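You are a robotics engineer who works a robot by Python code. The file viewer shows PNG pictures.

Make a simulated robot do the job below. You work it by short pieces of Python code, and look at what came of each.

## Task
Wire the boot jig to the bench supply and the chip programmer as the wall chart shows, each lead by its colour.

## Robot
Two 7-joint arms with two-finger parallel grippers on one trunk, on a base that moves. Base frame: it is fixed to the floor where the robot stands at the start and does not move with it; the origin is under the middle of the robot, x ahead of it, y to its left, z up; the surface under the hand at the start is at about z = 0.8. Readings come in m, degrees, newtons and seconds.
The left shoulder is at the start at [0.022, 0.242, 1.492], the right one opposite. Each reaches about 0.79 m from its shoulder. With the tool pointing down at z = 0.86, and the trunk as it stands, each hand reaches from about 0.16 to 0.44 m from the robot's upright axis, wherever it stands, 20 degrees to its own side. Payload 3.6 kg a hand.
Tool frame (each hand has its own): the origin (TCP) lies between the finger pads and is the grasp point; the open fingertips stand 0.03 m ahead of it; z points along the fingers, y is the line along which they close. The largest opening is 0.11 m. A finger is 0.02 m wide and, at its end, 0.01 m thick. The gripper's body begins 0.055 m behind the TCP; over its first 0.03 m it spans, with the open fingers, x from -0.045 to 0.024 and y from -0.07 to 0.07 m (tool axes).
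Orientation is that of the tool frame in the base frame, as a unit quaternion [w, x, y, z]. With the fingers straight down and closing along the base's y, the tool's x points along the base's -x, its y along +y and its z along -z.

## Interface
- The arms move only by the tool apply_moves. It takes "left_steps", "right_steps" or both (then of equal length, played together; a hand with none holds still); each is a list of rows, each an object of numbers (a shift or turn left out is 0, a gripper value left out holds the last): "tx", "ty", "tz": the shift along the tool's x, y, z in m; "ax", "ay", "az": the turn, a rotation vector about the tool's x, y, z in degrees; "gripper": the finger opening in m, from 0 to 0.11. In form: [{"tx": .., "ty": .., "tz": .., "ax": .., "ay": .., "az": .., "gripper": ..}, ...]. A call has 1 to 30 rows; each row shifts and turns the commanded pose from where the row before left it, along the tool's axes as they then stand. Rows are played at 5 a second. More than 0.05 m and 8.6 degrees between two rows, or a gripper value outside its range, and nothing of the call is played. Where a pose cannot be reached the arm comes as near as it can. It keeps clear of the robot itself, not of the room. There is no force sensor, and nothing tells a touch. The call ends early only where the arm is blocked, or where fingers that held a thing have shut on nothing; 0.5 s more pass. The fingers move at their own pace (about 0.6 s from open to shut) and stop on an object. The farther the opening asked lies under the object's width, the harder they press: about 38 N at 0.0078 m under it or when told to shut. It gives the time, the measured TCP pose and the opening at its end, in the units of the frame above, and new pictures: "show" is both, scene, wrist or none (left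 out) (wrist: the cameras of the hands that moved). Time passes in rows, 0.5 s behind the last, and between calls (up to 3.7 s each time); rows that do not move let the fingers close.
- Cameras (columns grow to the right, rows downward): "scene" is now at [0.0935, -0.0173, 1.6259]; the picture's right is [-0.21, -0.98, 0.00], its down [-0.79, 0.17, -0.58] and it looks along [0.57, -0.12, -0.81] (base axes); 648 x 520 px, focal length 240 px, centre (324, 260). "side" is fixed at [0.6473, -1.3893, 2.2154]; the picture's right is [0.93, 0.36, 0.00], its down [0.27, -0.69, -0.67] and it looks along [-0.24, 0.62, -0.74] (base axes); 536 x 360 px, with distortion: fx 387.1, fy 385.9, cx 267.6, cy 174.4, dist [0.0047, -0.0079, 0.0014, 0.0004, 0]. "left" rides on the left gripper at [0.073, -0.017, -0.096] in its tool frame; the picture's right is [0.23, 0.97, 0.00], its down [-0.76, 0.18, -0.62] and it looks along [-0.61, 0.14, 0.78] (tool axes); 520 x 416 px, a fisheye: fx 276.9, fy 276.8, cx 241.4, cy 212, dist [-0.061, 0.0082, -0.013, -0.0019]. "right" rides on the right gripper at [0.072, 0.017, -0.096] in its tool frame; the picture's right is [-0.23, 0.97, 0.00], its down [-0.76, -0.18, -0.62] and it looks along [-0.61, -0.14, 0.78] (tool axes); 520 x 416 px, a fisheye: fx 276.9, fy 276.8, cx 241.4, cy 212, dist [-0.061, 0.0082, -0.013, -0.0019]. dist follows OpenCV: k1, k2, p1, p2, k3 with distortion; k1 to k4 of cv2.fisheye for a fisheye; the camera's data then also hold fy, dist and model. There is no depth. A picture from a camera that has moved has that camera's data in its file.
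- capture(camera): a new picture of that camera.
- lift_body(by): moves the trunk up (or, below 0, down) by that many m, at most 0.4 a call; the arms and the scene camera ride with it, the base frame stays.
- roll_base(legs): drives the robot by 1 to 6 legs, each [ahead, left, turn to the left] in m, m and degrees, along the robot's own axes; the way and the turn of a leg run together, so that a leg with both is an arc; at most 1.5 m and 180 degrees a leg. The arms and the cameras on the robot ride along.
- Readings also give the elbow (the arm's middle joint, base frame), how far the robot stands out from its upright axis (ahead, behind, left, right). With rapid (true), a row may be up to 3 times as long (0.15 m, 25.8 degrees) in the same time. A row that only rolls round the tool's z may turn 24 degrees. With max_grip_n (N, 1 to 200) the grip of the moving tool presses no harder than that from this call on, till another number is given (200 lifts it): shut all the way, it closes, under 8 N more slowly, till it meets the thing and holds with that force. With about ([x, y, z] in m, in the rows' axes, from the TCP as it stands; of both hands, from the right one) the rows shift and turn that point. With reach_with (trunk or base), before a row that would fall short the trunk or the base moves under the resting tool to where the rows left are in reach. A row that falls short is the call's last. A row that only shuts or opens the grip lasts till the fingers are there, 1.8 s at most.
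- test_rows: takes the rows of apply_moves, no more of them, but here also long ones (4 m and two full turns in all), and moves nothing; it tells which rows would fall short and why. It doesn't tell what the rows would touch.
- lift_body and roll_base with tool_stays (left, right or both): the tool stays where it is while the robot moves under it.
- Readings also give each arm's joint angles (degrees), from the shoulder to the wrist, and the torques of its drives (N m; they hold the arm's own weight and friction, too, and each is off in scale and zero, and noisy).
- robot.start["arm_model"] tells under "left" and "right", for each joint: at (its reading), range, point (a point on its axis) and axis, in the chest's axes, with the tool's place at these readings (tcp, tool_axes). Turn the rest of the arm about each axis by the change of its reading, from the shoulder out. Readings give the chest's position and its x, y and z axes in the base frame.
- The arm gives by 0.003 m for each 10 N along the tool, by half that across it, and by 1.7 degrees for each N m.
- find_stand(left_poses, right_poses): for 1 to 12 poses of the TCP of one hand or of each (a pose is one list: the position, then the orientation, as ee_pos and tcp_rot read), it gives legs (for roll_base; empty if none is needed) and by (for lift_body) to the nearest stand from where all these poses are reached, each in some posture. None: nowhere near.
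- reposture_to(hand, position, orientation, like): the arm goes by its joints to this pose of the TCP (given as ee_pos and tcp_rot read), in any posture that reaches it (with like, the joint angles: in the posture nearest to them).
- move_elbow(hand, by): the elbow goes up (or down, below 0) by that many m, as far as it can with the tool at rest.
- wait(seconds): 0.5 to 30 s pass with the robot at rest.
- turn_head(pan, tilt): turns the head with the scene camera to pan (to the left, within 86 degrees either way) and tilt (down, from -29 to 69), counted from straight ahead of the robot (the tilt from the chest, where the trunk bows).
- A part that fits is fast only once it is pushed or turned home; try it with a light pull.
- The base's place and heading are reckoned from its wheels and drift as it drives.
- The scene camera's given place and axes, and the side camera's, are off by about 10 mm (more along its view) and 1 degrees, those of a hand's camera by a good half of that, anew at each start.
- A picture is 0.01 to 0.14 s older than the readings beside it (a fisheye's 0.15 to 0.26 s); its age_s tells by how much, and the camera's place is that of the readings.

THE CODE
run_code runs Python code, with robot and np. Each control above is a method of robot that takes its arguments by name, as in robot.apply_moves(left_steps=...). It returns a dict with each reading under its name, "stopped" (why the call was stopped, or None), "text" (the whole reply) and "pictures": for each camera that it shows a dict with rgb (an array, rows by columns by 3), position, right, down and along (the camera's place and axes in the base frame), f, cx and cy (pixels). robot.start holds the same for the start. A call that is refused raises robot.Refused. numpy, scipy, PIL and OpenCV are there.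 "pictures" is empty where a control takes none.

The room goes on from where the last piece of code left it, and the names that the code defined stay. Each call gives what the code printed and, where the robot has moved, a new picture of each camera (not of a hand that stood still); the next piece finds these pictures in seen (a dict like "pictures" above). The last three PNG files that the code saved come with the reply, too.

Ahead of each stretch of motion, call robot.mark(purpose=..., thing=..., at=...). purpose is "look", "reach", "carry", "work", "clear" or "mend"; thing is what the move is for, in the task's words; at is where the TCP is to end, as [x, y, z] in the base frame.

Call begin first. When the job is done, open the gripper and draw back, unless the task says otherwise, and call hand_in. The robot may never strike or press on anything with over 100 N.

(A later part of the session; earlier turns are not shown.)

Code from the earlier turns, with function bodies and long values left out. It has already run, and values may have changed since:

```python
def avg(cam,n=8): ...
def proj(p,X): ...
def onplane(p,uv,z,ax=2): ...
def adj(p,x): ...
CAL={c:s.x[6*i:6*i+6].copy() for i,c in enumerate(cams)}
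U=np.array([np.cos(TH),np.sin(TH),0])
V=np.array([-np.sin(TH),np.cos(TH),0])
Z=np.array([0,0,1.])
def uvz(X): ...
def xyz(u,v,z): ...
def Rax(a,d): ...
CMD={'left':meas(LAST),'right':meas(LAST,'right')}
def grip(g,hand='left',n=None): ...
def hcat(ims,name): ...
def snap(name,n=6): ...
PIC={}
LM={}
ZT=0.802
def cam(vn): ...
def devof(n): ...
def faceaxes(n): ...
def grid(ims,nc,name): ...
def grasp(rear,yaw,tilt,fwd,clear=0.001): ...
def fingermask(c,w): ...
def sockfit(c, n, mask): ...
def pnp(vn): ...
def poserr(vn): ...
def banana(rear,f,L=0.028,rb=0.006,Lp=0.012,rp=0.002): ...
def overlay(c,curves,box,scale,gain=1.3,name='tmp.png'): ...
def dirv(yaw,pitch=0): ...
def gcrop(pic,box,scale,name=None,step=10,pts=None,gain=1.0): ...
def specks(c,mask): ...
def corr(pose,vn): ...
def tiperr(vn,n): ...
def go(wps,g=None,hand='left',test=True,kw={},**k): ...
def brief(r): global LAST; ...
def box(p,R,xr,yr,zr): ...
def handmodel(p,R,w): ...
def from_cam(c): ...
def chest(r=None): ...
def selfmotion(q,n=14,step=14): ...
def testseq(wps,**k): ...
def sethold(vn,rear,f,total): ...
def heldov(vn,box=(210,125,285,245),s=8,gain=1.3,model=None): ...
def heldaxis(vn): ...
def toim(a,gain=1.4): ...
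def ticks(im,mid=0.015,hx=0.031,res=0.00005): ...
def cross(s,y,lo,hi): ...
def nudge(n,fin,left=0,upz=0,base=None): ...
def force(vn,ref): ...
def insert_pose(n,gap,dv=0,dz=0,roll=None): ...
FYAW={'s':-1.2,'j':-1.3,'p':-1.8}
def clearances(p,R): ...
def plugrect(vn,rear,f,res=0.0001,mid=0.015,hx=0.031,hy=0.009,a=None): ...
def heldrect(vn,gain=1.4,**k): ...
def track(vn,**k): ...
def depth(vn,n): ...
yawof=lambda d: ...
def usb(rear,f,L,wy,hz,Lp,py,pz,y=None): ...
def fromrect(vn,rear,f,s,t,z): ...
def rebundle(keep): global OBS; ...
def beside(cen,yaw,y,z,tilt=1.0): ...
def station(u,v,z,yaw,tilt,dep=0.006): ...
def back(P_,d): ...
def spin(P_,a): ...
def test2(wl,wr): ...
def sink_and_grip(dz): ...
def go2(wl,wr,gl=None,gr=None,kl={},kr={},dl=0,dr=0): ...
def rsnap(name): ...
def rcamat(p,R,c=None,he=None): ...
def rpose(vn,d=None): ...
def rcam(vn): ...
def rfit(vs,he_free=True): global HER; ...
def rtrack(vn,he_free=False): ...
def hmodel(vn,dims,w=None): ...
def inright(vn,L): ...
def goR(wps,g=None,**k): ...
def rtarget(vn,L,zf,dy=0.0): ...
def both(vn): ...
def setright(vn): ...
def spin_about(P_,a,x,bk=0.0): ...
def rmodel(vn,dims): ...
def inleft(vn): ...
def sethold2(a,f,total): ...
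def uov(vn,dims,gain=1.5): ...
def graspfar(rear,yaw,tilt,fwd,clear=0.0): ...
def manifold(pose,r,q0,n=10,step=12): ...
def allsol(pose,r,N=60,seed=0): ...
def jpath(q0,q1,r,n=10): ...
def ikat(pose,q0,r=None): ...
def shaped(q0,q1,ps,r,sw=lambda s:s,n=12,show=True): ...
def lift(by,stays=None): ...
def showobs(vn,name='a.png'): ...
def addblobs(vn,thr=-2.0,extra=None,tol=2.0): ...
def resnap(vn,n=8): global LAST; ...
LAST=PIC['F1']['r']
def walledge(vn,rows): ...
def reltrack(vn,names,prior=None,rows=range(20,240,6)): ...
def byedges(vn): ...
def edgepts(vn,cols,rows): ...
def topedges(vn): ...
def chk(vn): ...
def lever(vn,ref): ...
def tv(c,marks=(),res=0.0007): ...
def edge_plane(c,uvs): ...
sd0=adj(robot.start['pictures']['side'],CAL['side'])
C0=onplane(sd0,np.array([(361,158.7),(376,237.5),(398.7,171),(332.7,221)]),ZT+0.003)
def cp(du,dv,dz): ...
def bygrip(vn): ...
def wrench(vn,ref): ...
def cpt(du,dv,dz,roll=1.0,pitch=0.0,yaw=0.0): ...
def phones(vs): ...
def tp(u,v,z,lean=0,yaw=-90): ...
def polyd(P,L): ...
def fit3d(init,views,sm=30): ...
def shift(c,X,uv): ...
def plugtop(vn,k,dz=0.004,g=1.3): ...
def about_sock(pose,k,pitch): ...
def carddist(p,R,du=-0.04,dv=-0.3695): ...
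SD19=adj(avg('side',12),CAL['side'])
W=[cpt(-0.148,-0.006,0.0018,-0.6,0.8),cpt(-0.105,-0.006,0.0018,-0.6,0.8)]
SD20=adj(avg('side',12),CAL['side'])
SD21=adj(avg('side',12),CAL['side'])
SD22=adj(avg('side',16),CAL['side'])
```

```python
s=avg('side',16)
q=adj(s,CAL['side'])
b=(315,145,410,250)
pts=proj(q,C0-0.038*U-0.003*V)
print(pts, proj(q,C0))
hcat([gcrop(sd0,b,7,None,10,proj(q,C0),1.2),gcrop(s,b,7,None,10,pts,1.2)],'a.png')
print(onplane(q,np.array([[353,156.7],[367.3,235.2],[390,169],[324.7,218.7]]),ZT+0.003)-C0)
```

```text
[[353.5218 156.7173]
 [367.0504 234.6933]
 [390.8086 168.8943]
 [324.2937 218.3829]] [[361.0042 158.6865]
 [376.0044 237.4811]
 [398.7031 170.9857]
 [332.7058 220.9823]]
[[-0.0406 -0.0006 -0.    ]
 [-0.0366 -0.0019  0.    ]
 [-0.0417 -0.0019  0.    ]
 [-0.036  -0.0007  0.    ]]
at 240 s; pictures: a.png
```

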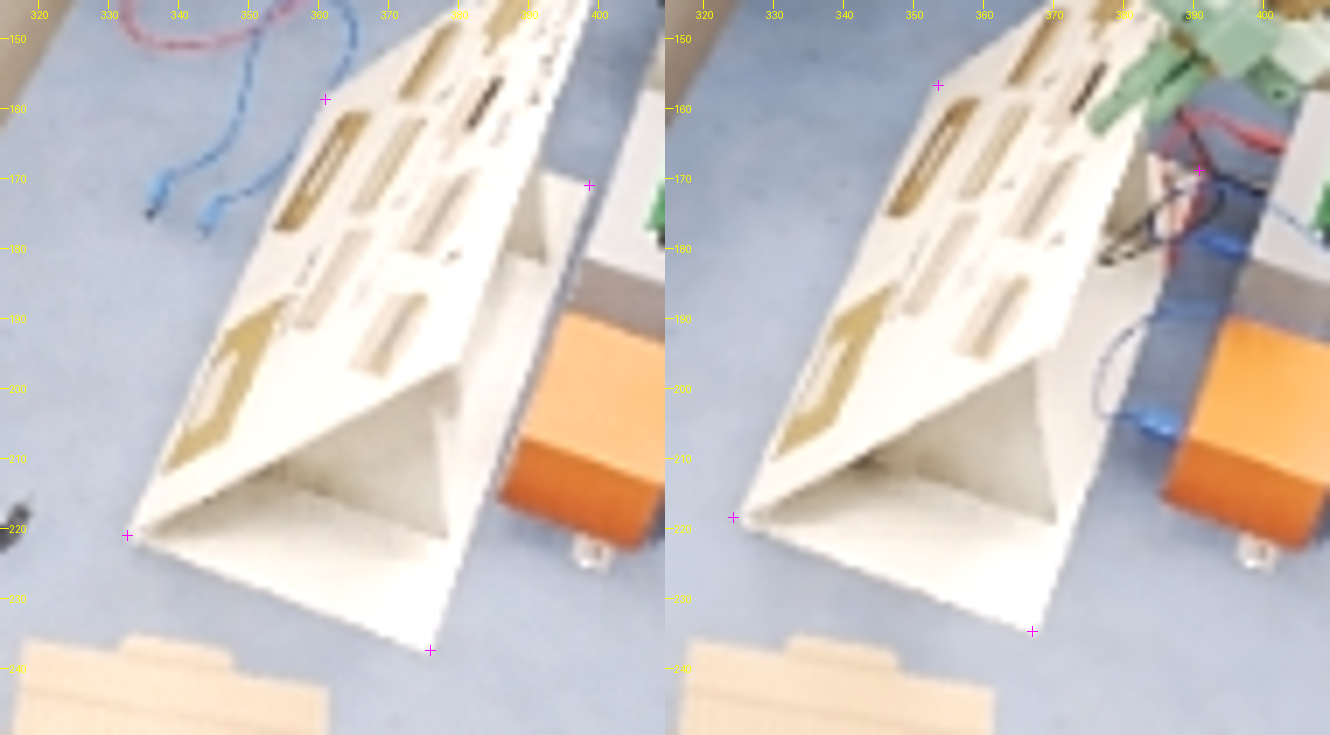

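```python
P0=CMD['left']
w1=back(P0,0.06)
print(uvz(P0[0]),uvz(w1[0]))
for du,dv,dz in ((0,0.15,0.02),(-0.05,0.2,0.02),(-0.1,0.25,0.02),(-0.2,0.3,0.0)):
    w2=(w1[0]+du*U+dv*V+dz*Z,w1[1])
    print(du,dv,dz,testseq([w1,w2]))
print({k:v for k,v in LAST.items() if k not in('pictures','text')})
```

```text
[ 0.7025 -0.1415  1.0497] [ 0.7304 -0.1189  1.0978]
0 0.15 0.02 row 2 (row 2: joint 5 at its end; short by 0.048 m and 1.0 degrees; another posture of the arm reach
-0.05 0.2 0.02 row 2 (row 2: joint 5 at its end; short by 0.072 m and 0.0 degrees; another posture of the arm reach
-0.1 0.25 0.02 row 2 (row 2: joint 5 at its end; short by 0.102 m and 0.0 degrees; another posture of the arm reach
-0.2 0.3 0.0 every row is in reach
{'stopped': None, 'time': 239.7, 'left_ee_pos': [0.6849, -0.1988, 1.0561], 'left_tcp_rot': [-0.059, 0.665, 0.676, -0.313], 'left_width': 0.0026, 'left_joint angles': [26.9, 77.1, -32.6, 99.9, 147.3, -105.7, -7.0], 'left_joint torques': [9.32, 9.83, 5.58, -0.41, 0.76, -0.28, 0.44], 'left_elbow': [0.5778, 0.0747, 1.2442], 'right_ee_pos': [0.4025, -0.6965, 1.0378], 'right_tcp_rot': [-0.126, 0.983, -0.129, 0.018], 'right_width': 0.0238, 'right_joint angles': [68.9, 52.1, -77.1, 113.8, -124.2, 96.4, 10.0], 'right_joint torques': [13.84, 0.64, 6.82, 1.71, 0.05, 0.0, 0.29], 'right_elbow': [0.118, -0.8376, 1.2292], "left joints allow a turn about the tool's z of": [210.0, -180.0], 'trunk travel left (down, up)': [-0.427, 0.336], 'robot x, y, heading': [0.1856, -0.3169, -35.2], 'stands out': [0.5, 0.315, 0.608, 0.539], 'chest position': [0.2075, -0.3288, 1.3134], 'chest axes': [[0.8195, -0.5701, -0.0581], [0.5711, 0.8209, -0.0002], [0.0478, -0.033, 0.9983]], 'head pan, tilt': [50.1, 49.9]}
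at 240 s; pictures: scene, side
```

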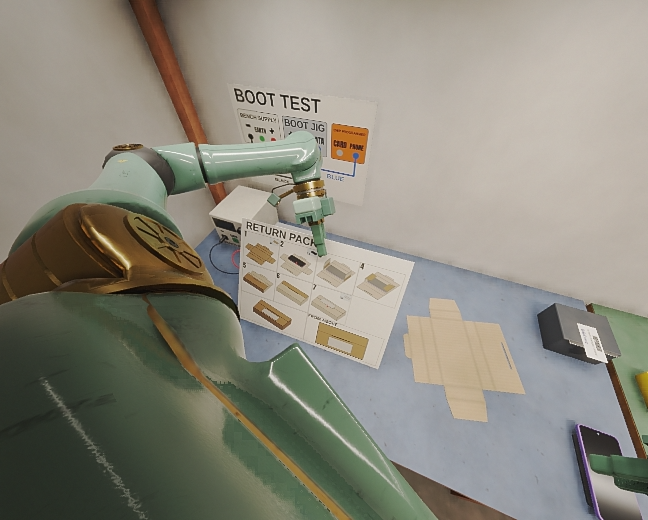

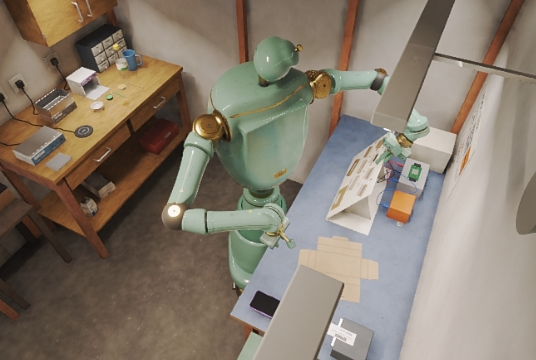

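```python
for k in ('sRed','sBlk','jRed','jBlk','data','phone'):print(k,uvz(LM[k]))
print([uvz(c) for c in C0])
M=np.array([U,V,Z]);print(M@P0[1])
import itertools
for (u,v,z),(a,b) in itertools.product([(0.74,-0.03,1.14),(0.74,0.03,1.14),(0.72,0.08,1.15)],[(0,0),(15,0),(15,-15),(20,-25),(0,-20)]):
    R2=Rax(V,b)@Rax(U,a)@P0[1]
    print((u,v,z),(a,b),M@R2[:,2],testseq([w1,(xyz(u,v,z),R2)]))
```

```text
sRed [0.7984 0.1814 0.8393]
sBlk [0.8004 0.2716 0.8394]
jRed [0.7958 0.0807 0.8394]
jBlk [0.7948 0.0359 0.8394]
data [ 0.7935 -0.0243  0.8394]
phone [ 0.7893 -0.1904  0.8394]
[array([0.5897, 0.0779, 0.8024]), array([ 0.7824, -0.3415,  0.8024]), array([0.7793, 0.077 , 0.8024]), array([ 0.5891, -0.3413,  0.8024])]
[[-0.1873  0.866  -0.4636]
 [ 0.9263 -0.0013 -0.3767]
 [-0.3268 -0.5    -0.802 ]]
(0.74, -0.03, 1.14) (0, 0) [-0.4636 -0.3767 -0.802 ] row 2 (row 2: joint 5 at its end; short by 0.036 m and 0.0 degrees; another posture of the arm reach
(0.74, -0.03, 1.14) (15, 0) [-0.4636 -0.1563 -0.8722] every row is in reach
(0.74, -0.03, 1.14) (15, -15) [-0.2221 -0.1563 -0.9624] every row is in reach
(0.74, -0.03, 1.14) (20, -25) [-0.0472 -0.0797 -0.9957] every row is in reach
(0.74, -0.03, 1.14) (0, -20) [-0.1613 -0.3767 -0.9122] every row is in reach
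(0.74, 0.03, 1.14) (0, 0) [-0.4636 -0.3767 -0.802 ] row 2 (row 2: joint 5 at its end; short by 0.085 m and 0.0 degrees; another posture of the arm reach
(0.74, 0.03, 1.14) (15, 0) [-0.4636 -0.1563 -0.8722] every row is in reach
(0.74, 0.03, 1.14) (15, -15) [-0.2221 -0.1563 -0.9624] every row is in reach
(0.74, 0.03, 1.14) (20, -25) [-0.0472 -0.0797 -0.9957] every row is in reach
(0.74, 0.03, 1.14) (0, -20) [-0.1613 -0.3767 -0.9122] every row is in reach
(0.72, 0.08, 1.15) (0, 0) [-0.4636 -0.3767 -0.802 ] row 2 (row 2: joint 5 at its end; short by 0.134 m and 0.0 degrees; another posture of the arm reach
(0.72, 0.08, 1.15) (15, 0) [-0.4636 -0.1563 -0.8722] row 2 (row 2: joint 5 at its end; short by 0.063 m and 4.0 degrees; another posture of the arm reach
(0.72, 0.08, 1.15) (15, -15) [-0.2221 -0.1563 -0.9624] every row is in reach
(0.72, 0.08, 1.15) (20, -25) [-0.0472 -0.0797 -0.9957] every row is in reach
(0.72, 0.08, 1.15) (0, -20) [-0.1613 -0.3767 -0.9122] every row is in reach
at 240 s; pictures: scene, side
```

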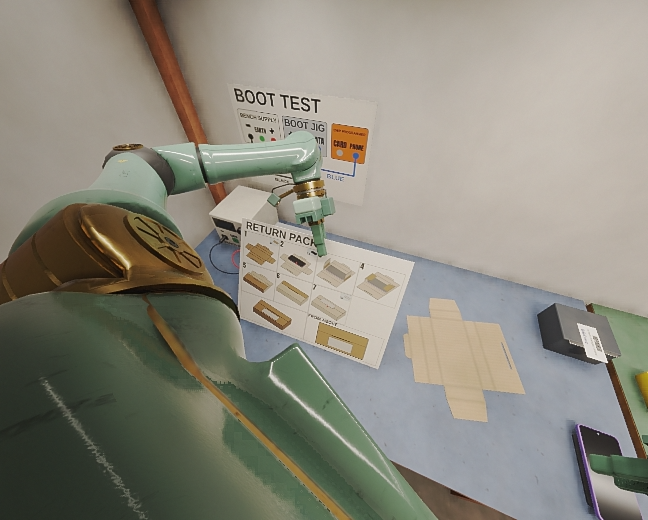

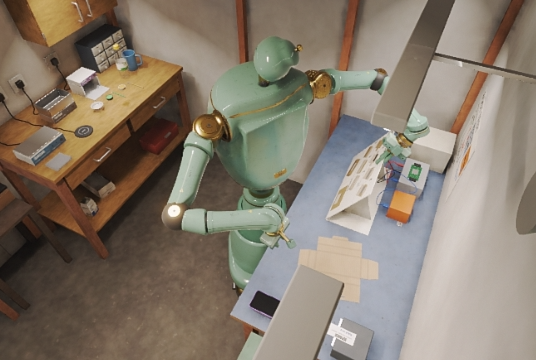

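```python
w2=(xyz(0.74,0.06,1.145),Rax(V,-22)@Rax(U,26)@P0[1])
t=testseq([w1,w2]);print(t)
assert 'every row' in t
robot.mark(purpose='clear',thing='instruction card',at=[float(x) for x in w2[0]])
r=grip(0.036)
snap('F0')
r=go([w1,w2],vmax=0.03,blend=0.02)
snap('F1',12)
s=avg('side',16);q=adj(s,CAL['side'])
b=(315,145,430,250)
gcrop(s,b,8,'a.png',10,proj(q,C0-0.038*U-0.003*V),1.1)
gcrop(PIC['F1'],(0,0,520,416),2.5,'b.png',50,None,1.3)
```

```text
every row is in reach
t 240.3 stopped None w 0.0356 q [26.9, 77.0, -32.7, 99.7, 147.2, -105.6, -7.2] tau [9.45, 9.87, 5.94, -0.26, 0.69, 0.07, 0.25] elbow [0.57 0.12 1.24]
  err [-1.5205  2.5999  4.0066] [-0.6044  0.0899  0.0523]
t 243.1 stopped None w 0.0356 q [33.9, 111.8, -44.6, 102.8, 137.1, -95.3, -22.2] tau [4.62, 11.13, 6.07, -3.62, 0.21, -0.17, 0.22] elbow [0.5  0.16 1.41]
  rows 10 tcp uvz [0.7375 0.061  1.148 ] err mm/deg [-2.5166  1.0166  3.    ] [-0.3639 -0.0678  0.0753]
at 243 s; pictures: scene, left, side, a.png, b.png
```

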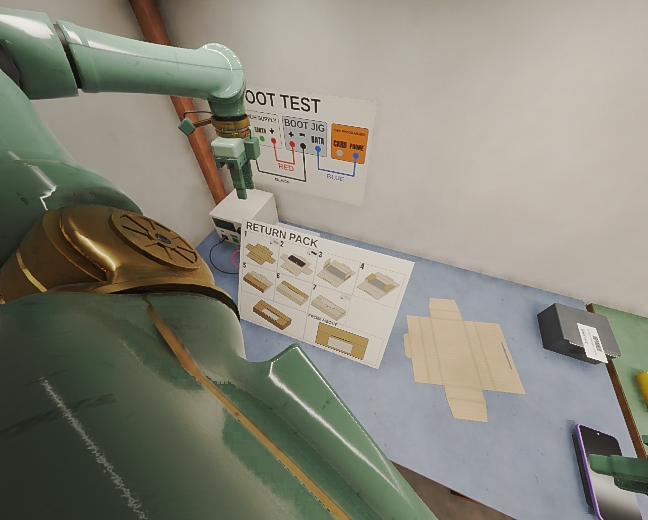

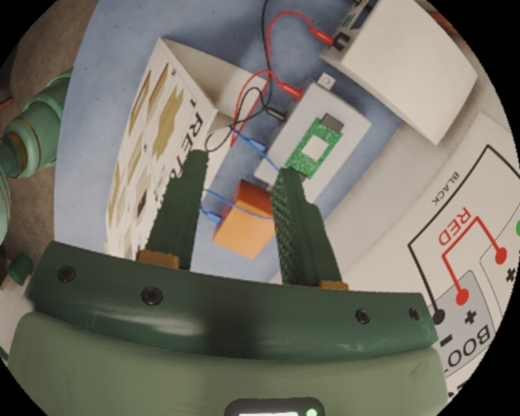

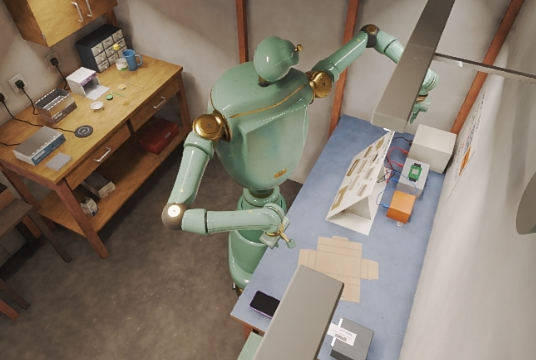

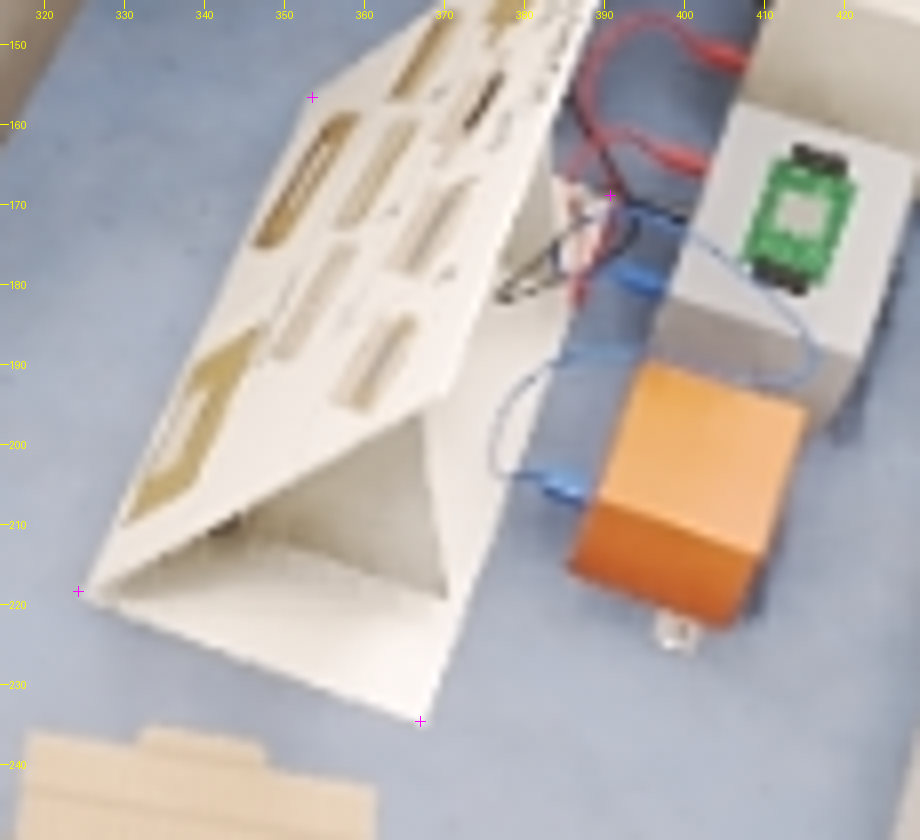

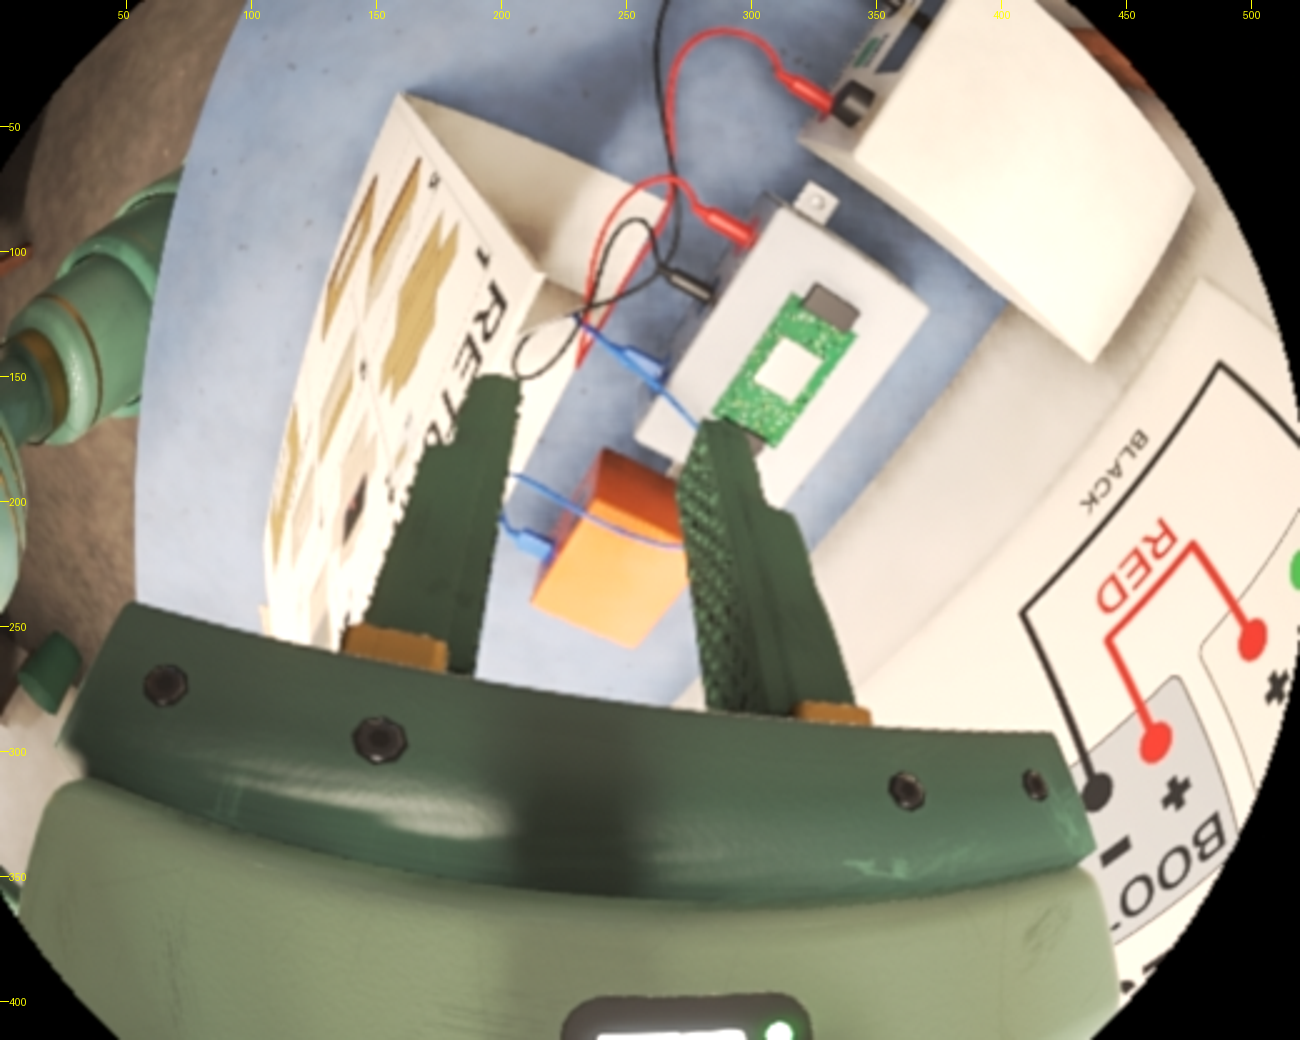

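```python
snap('F1',24)
try: track('F1')
except Exception as e: print('track',e)
c=cam('F1')
ims=[]
for k in ('sRed','jRed','jBlk','data','phone'):
    n=dirv(FYAW[devof(k)])
    uv=proj(c,LM[k]-0.018*n)[0];b=(int(uv[0]-25),int(uv[1]-25),int(uv[0]+25),int(uv[1]+25))
    ims.append(gcrop(c,b,10,None,10,proj(c,[LM[k],LM[k]-0.02*n,LM[k]-0.04*n]),1.3))
grid(ims,3,'a.png')
grid([plugtop('F1','jRed'),plugtop('G6','jRed'),plugtop('F1','jBlk'),plugtop('G6','jBlk'),plugtop('F1','data'),plugtop('R7','data')],2,'b.png')
```

```text
F1 tracked 5 []
at 243 s; pictures: a.png, b.png
```

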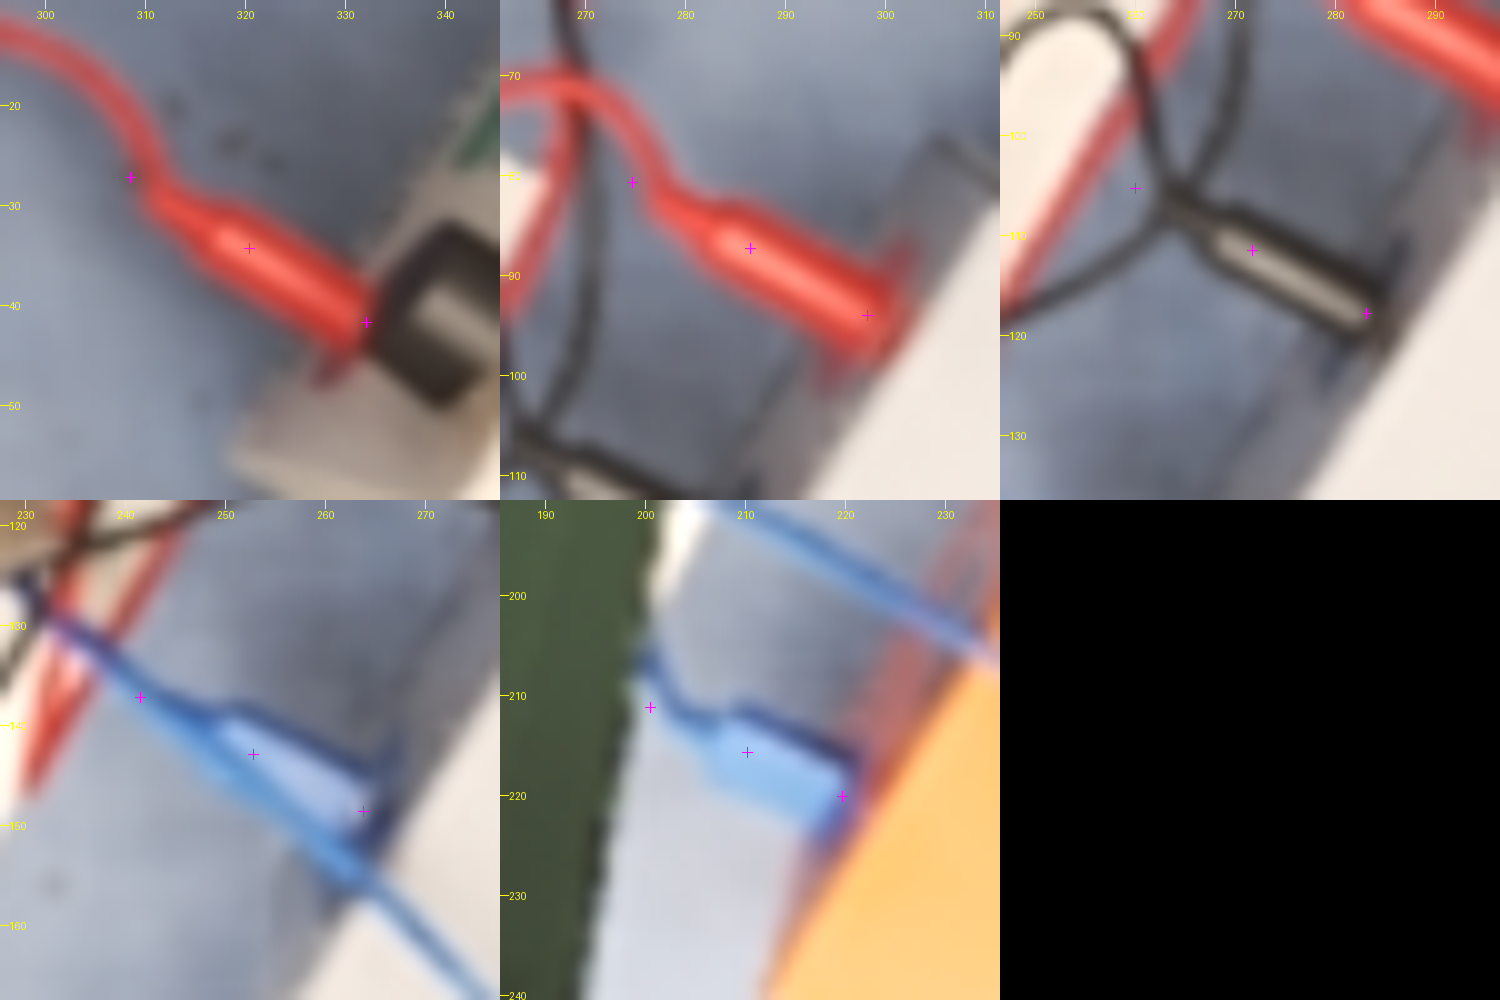

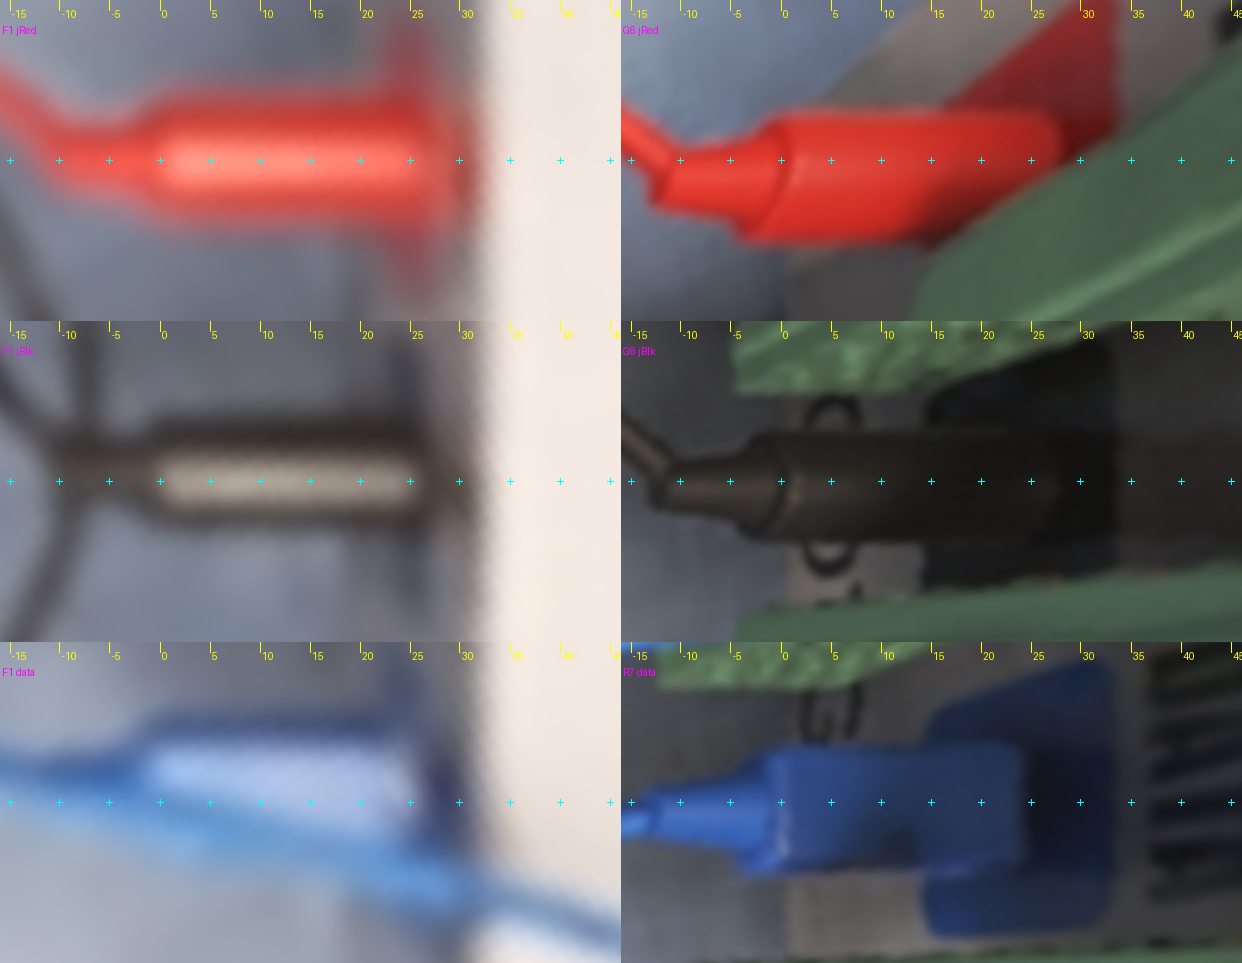

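```python
sc=avg('scene',16);s=avg('side',24)
q=adj(s,CAL['side'])
hcat([gcrop(sc,(200,205,260,280),10,None,10,None,1.3),gcrop(s,(375,115,435,190),10,None,10,proj(q,[LM['sBlk'],LM['sRed'],LM['jRed']]),1.3)],'a.png')
grid([plugtop('F1','phone'),plugtop('S6','phone'),plugtop('F1','sRed'),plugtop('E7','phone')],2,'b.png')
hcat([gcrop(sd0,(230,100,480,360),3,None,50),gcrop(s,(230,100,480,360),3,None,50)],'c.png')
```

```text
at 243 s; pictures: a.png, b.png, c.png
```

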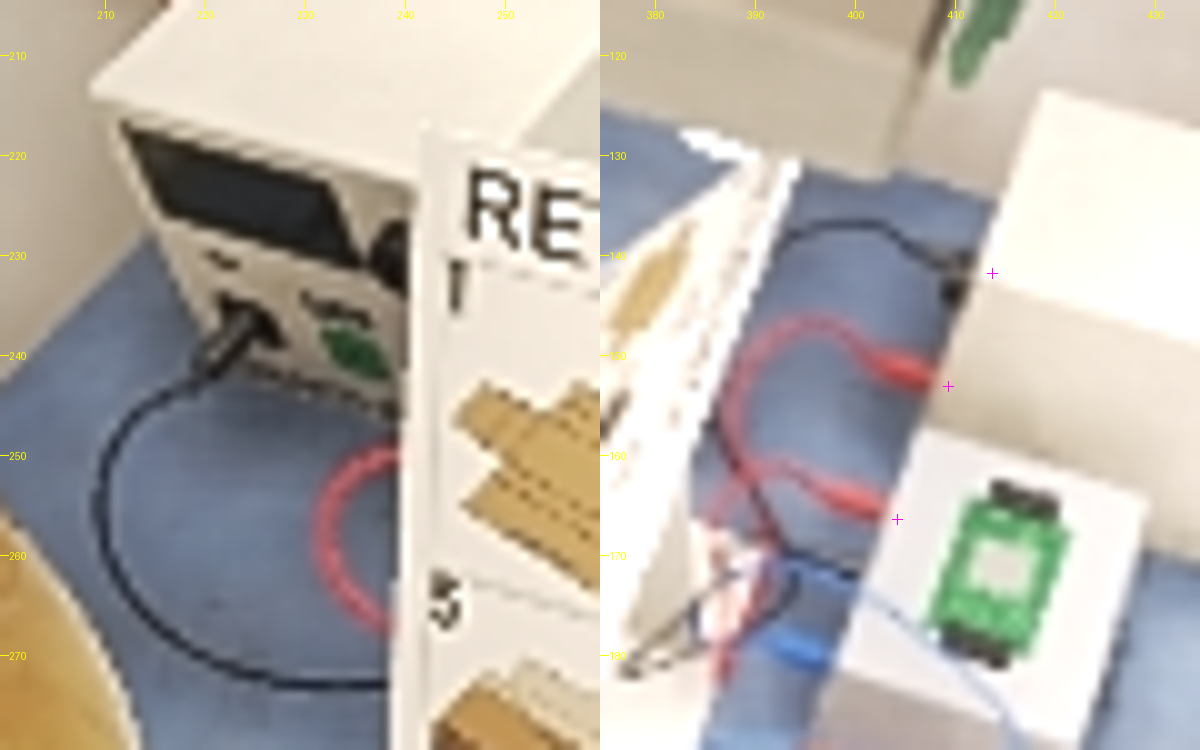

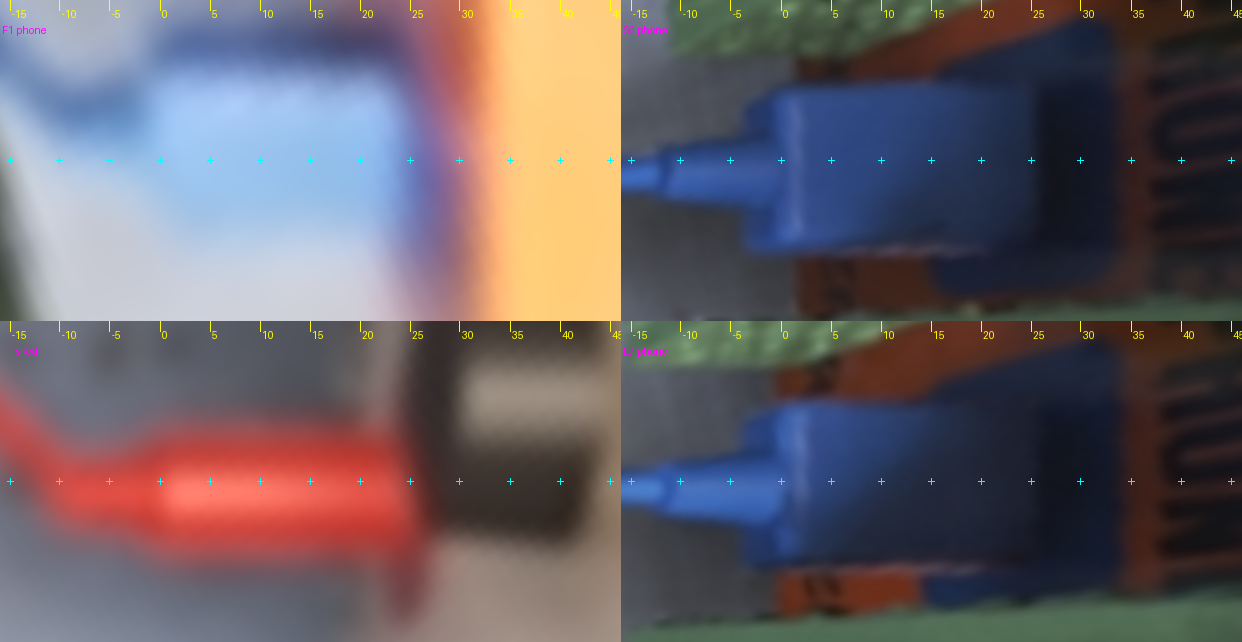

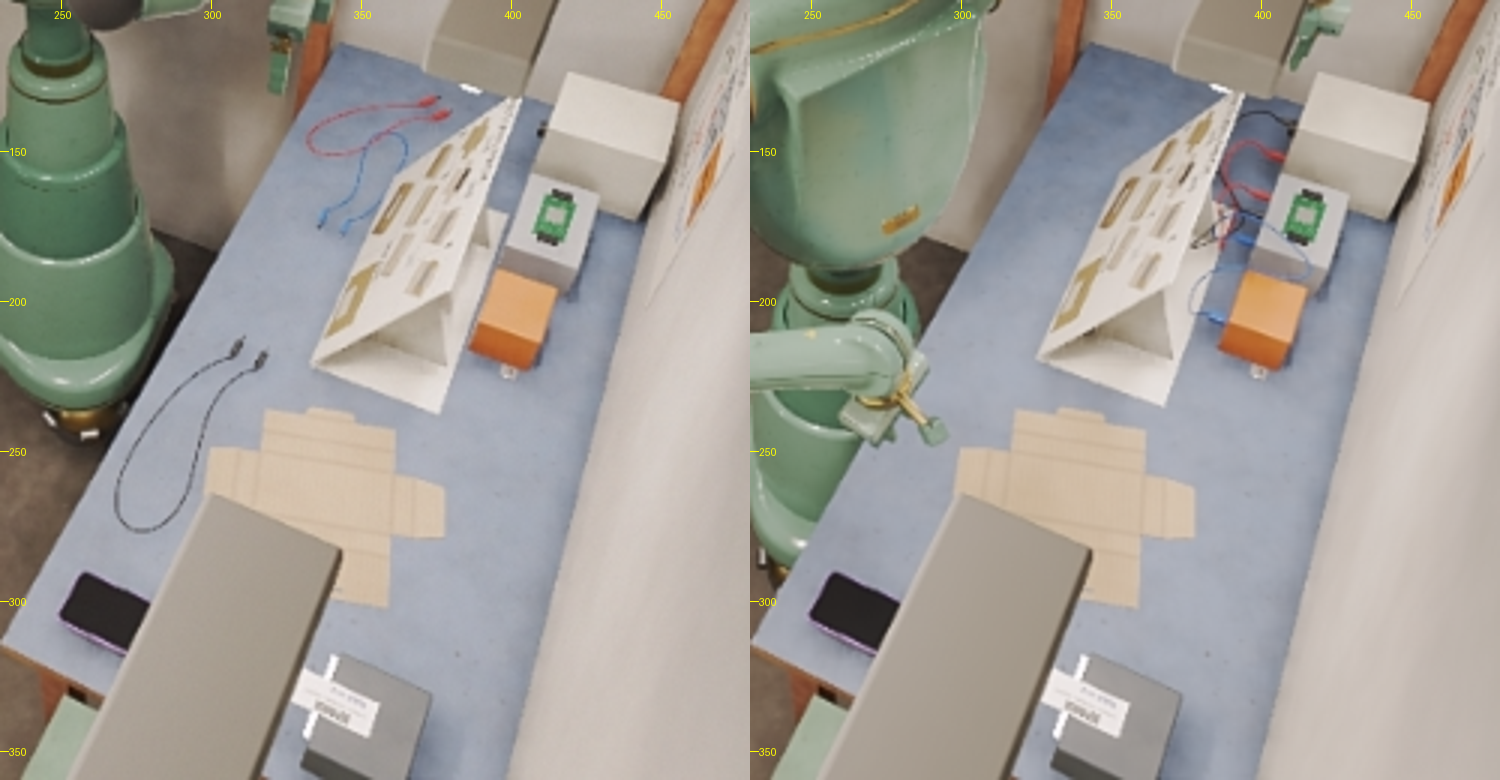

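Request:
hand_in()

```text
Handed in.
```

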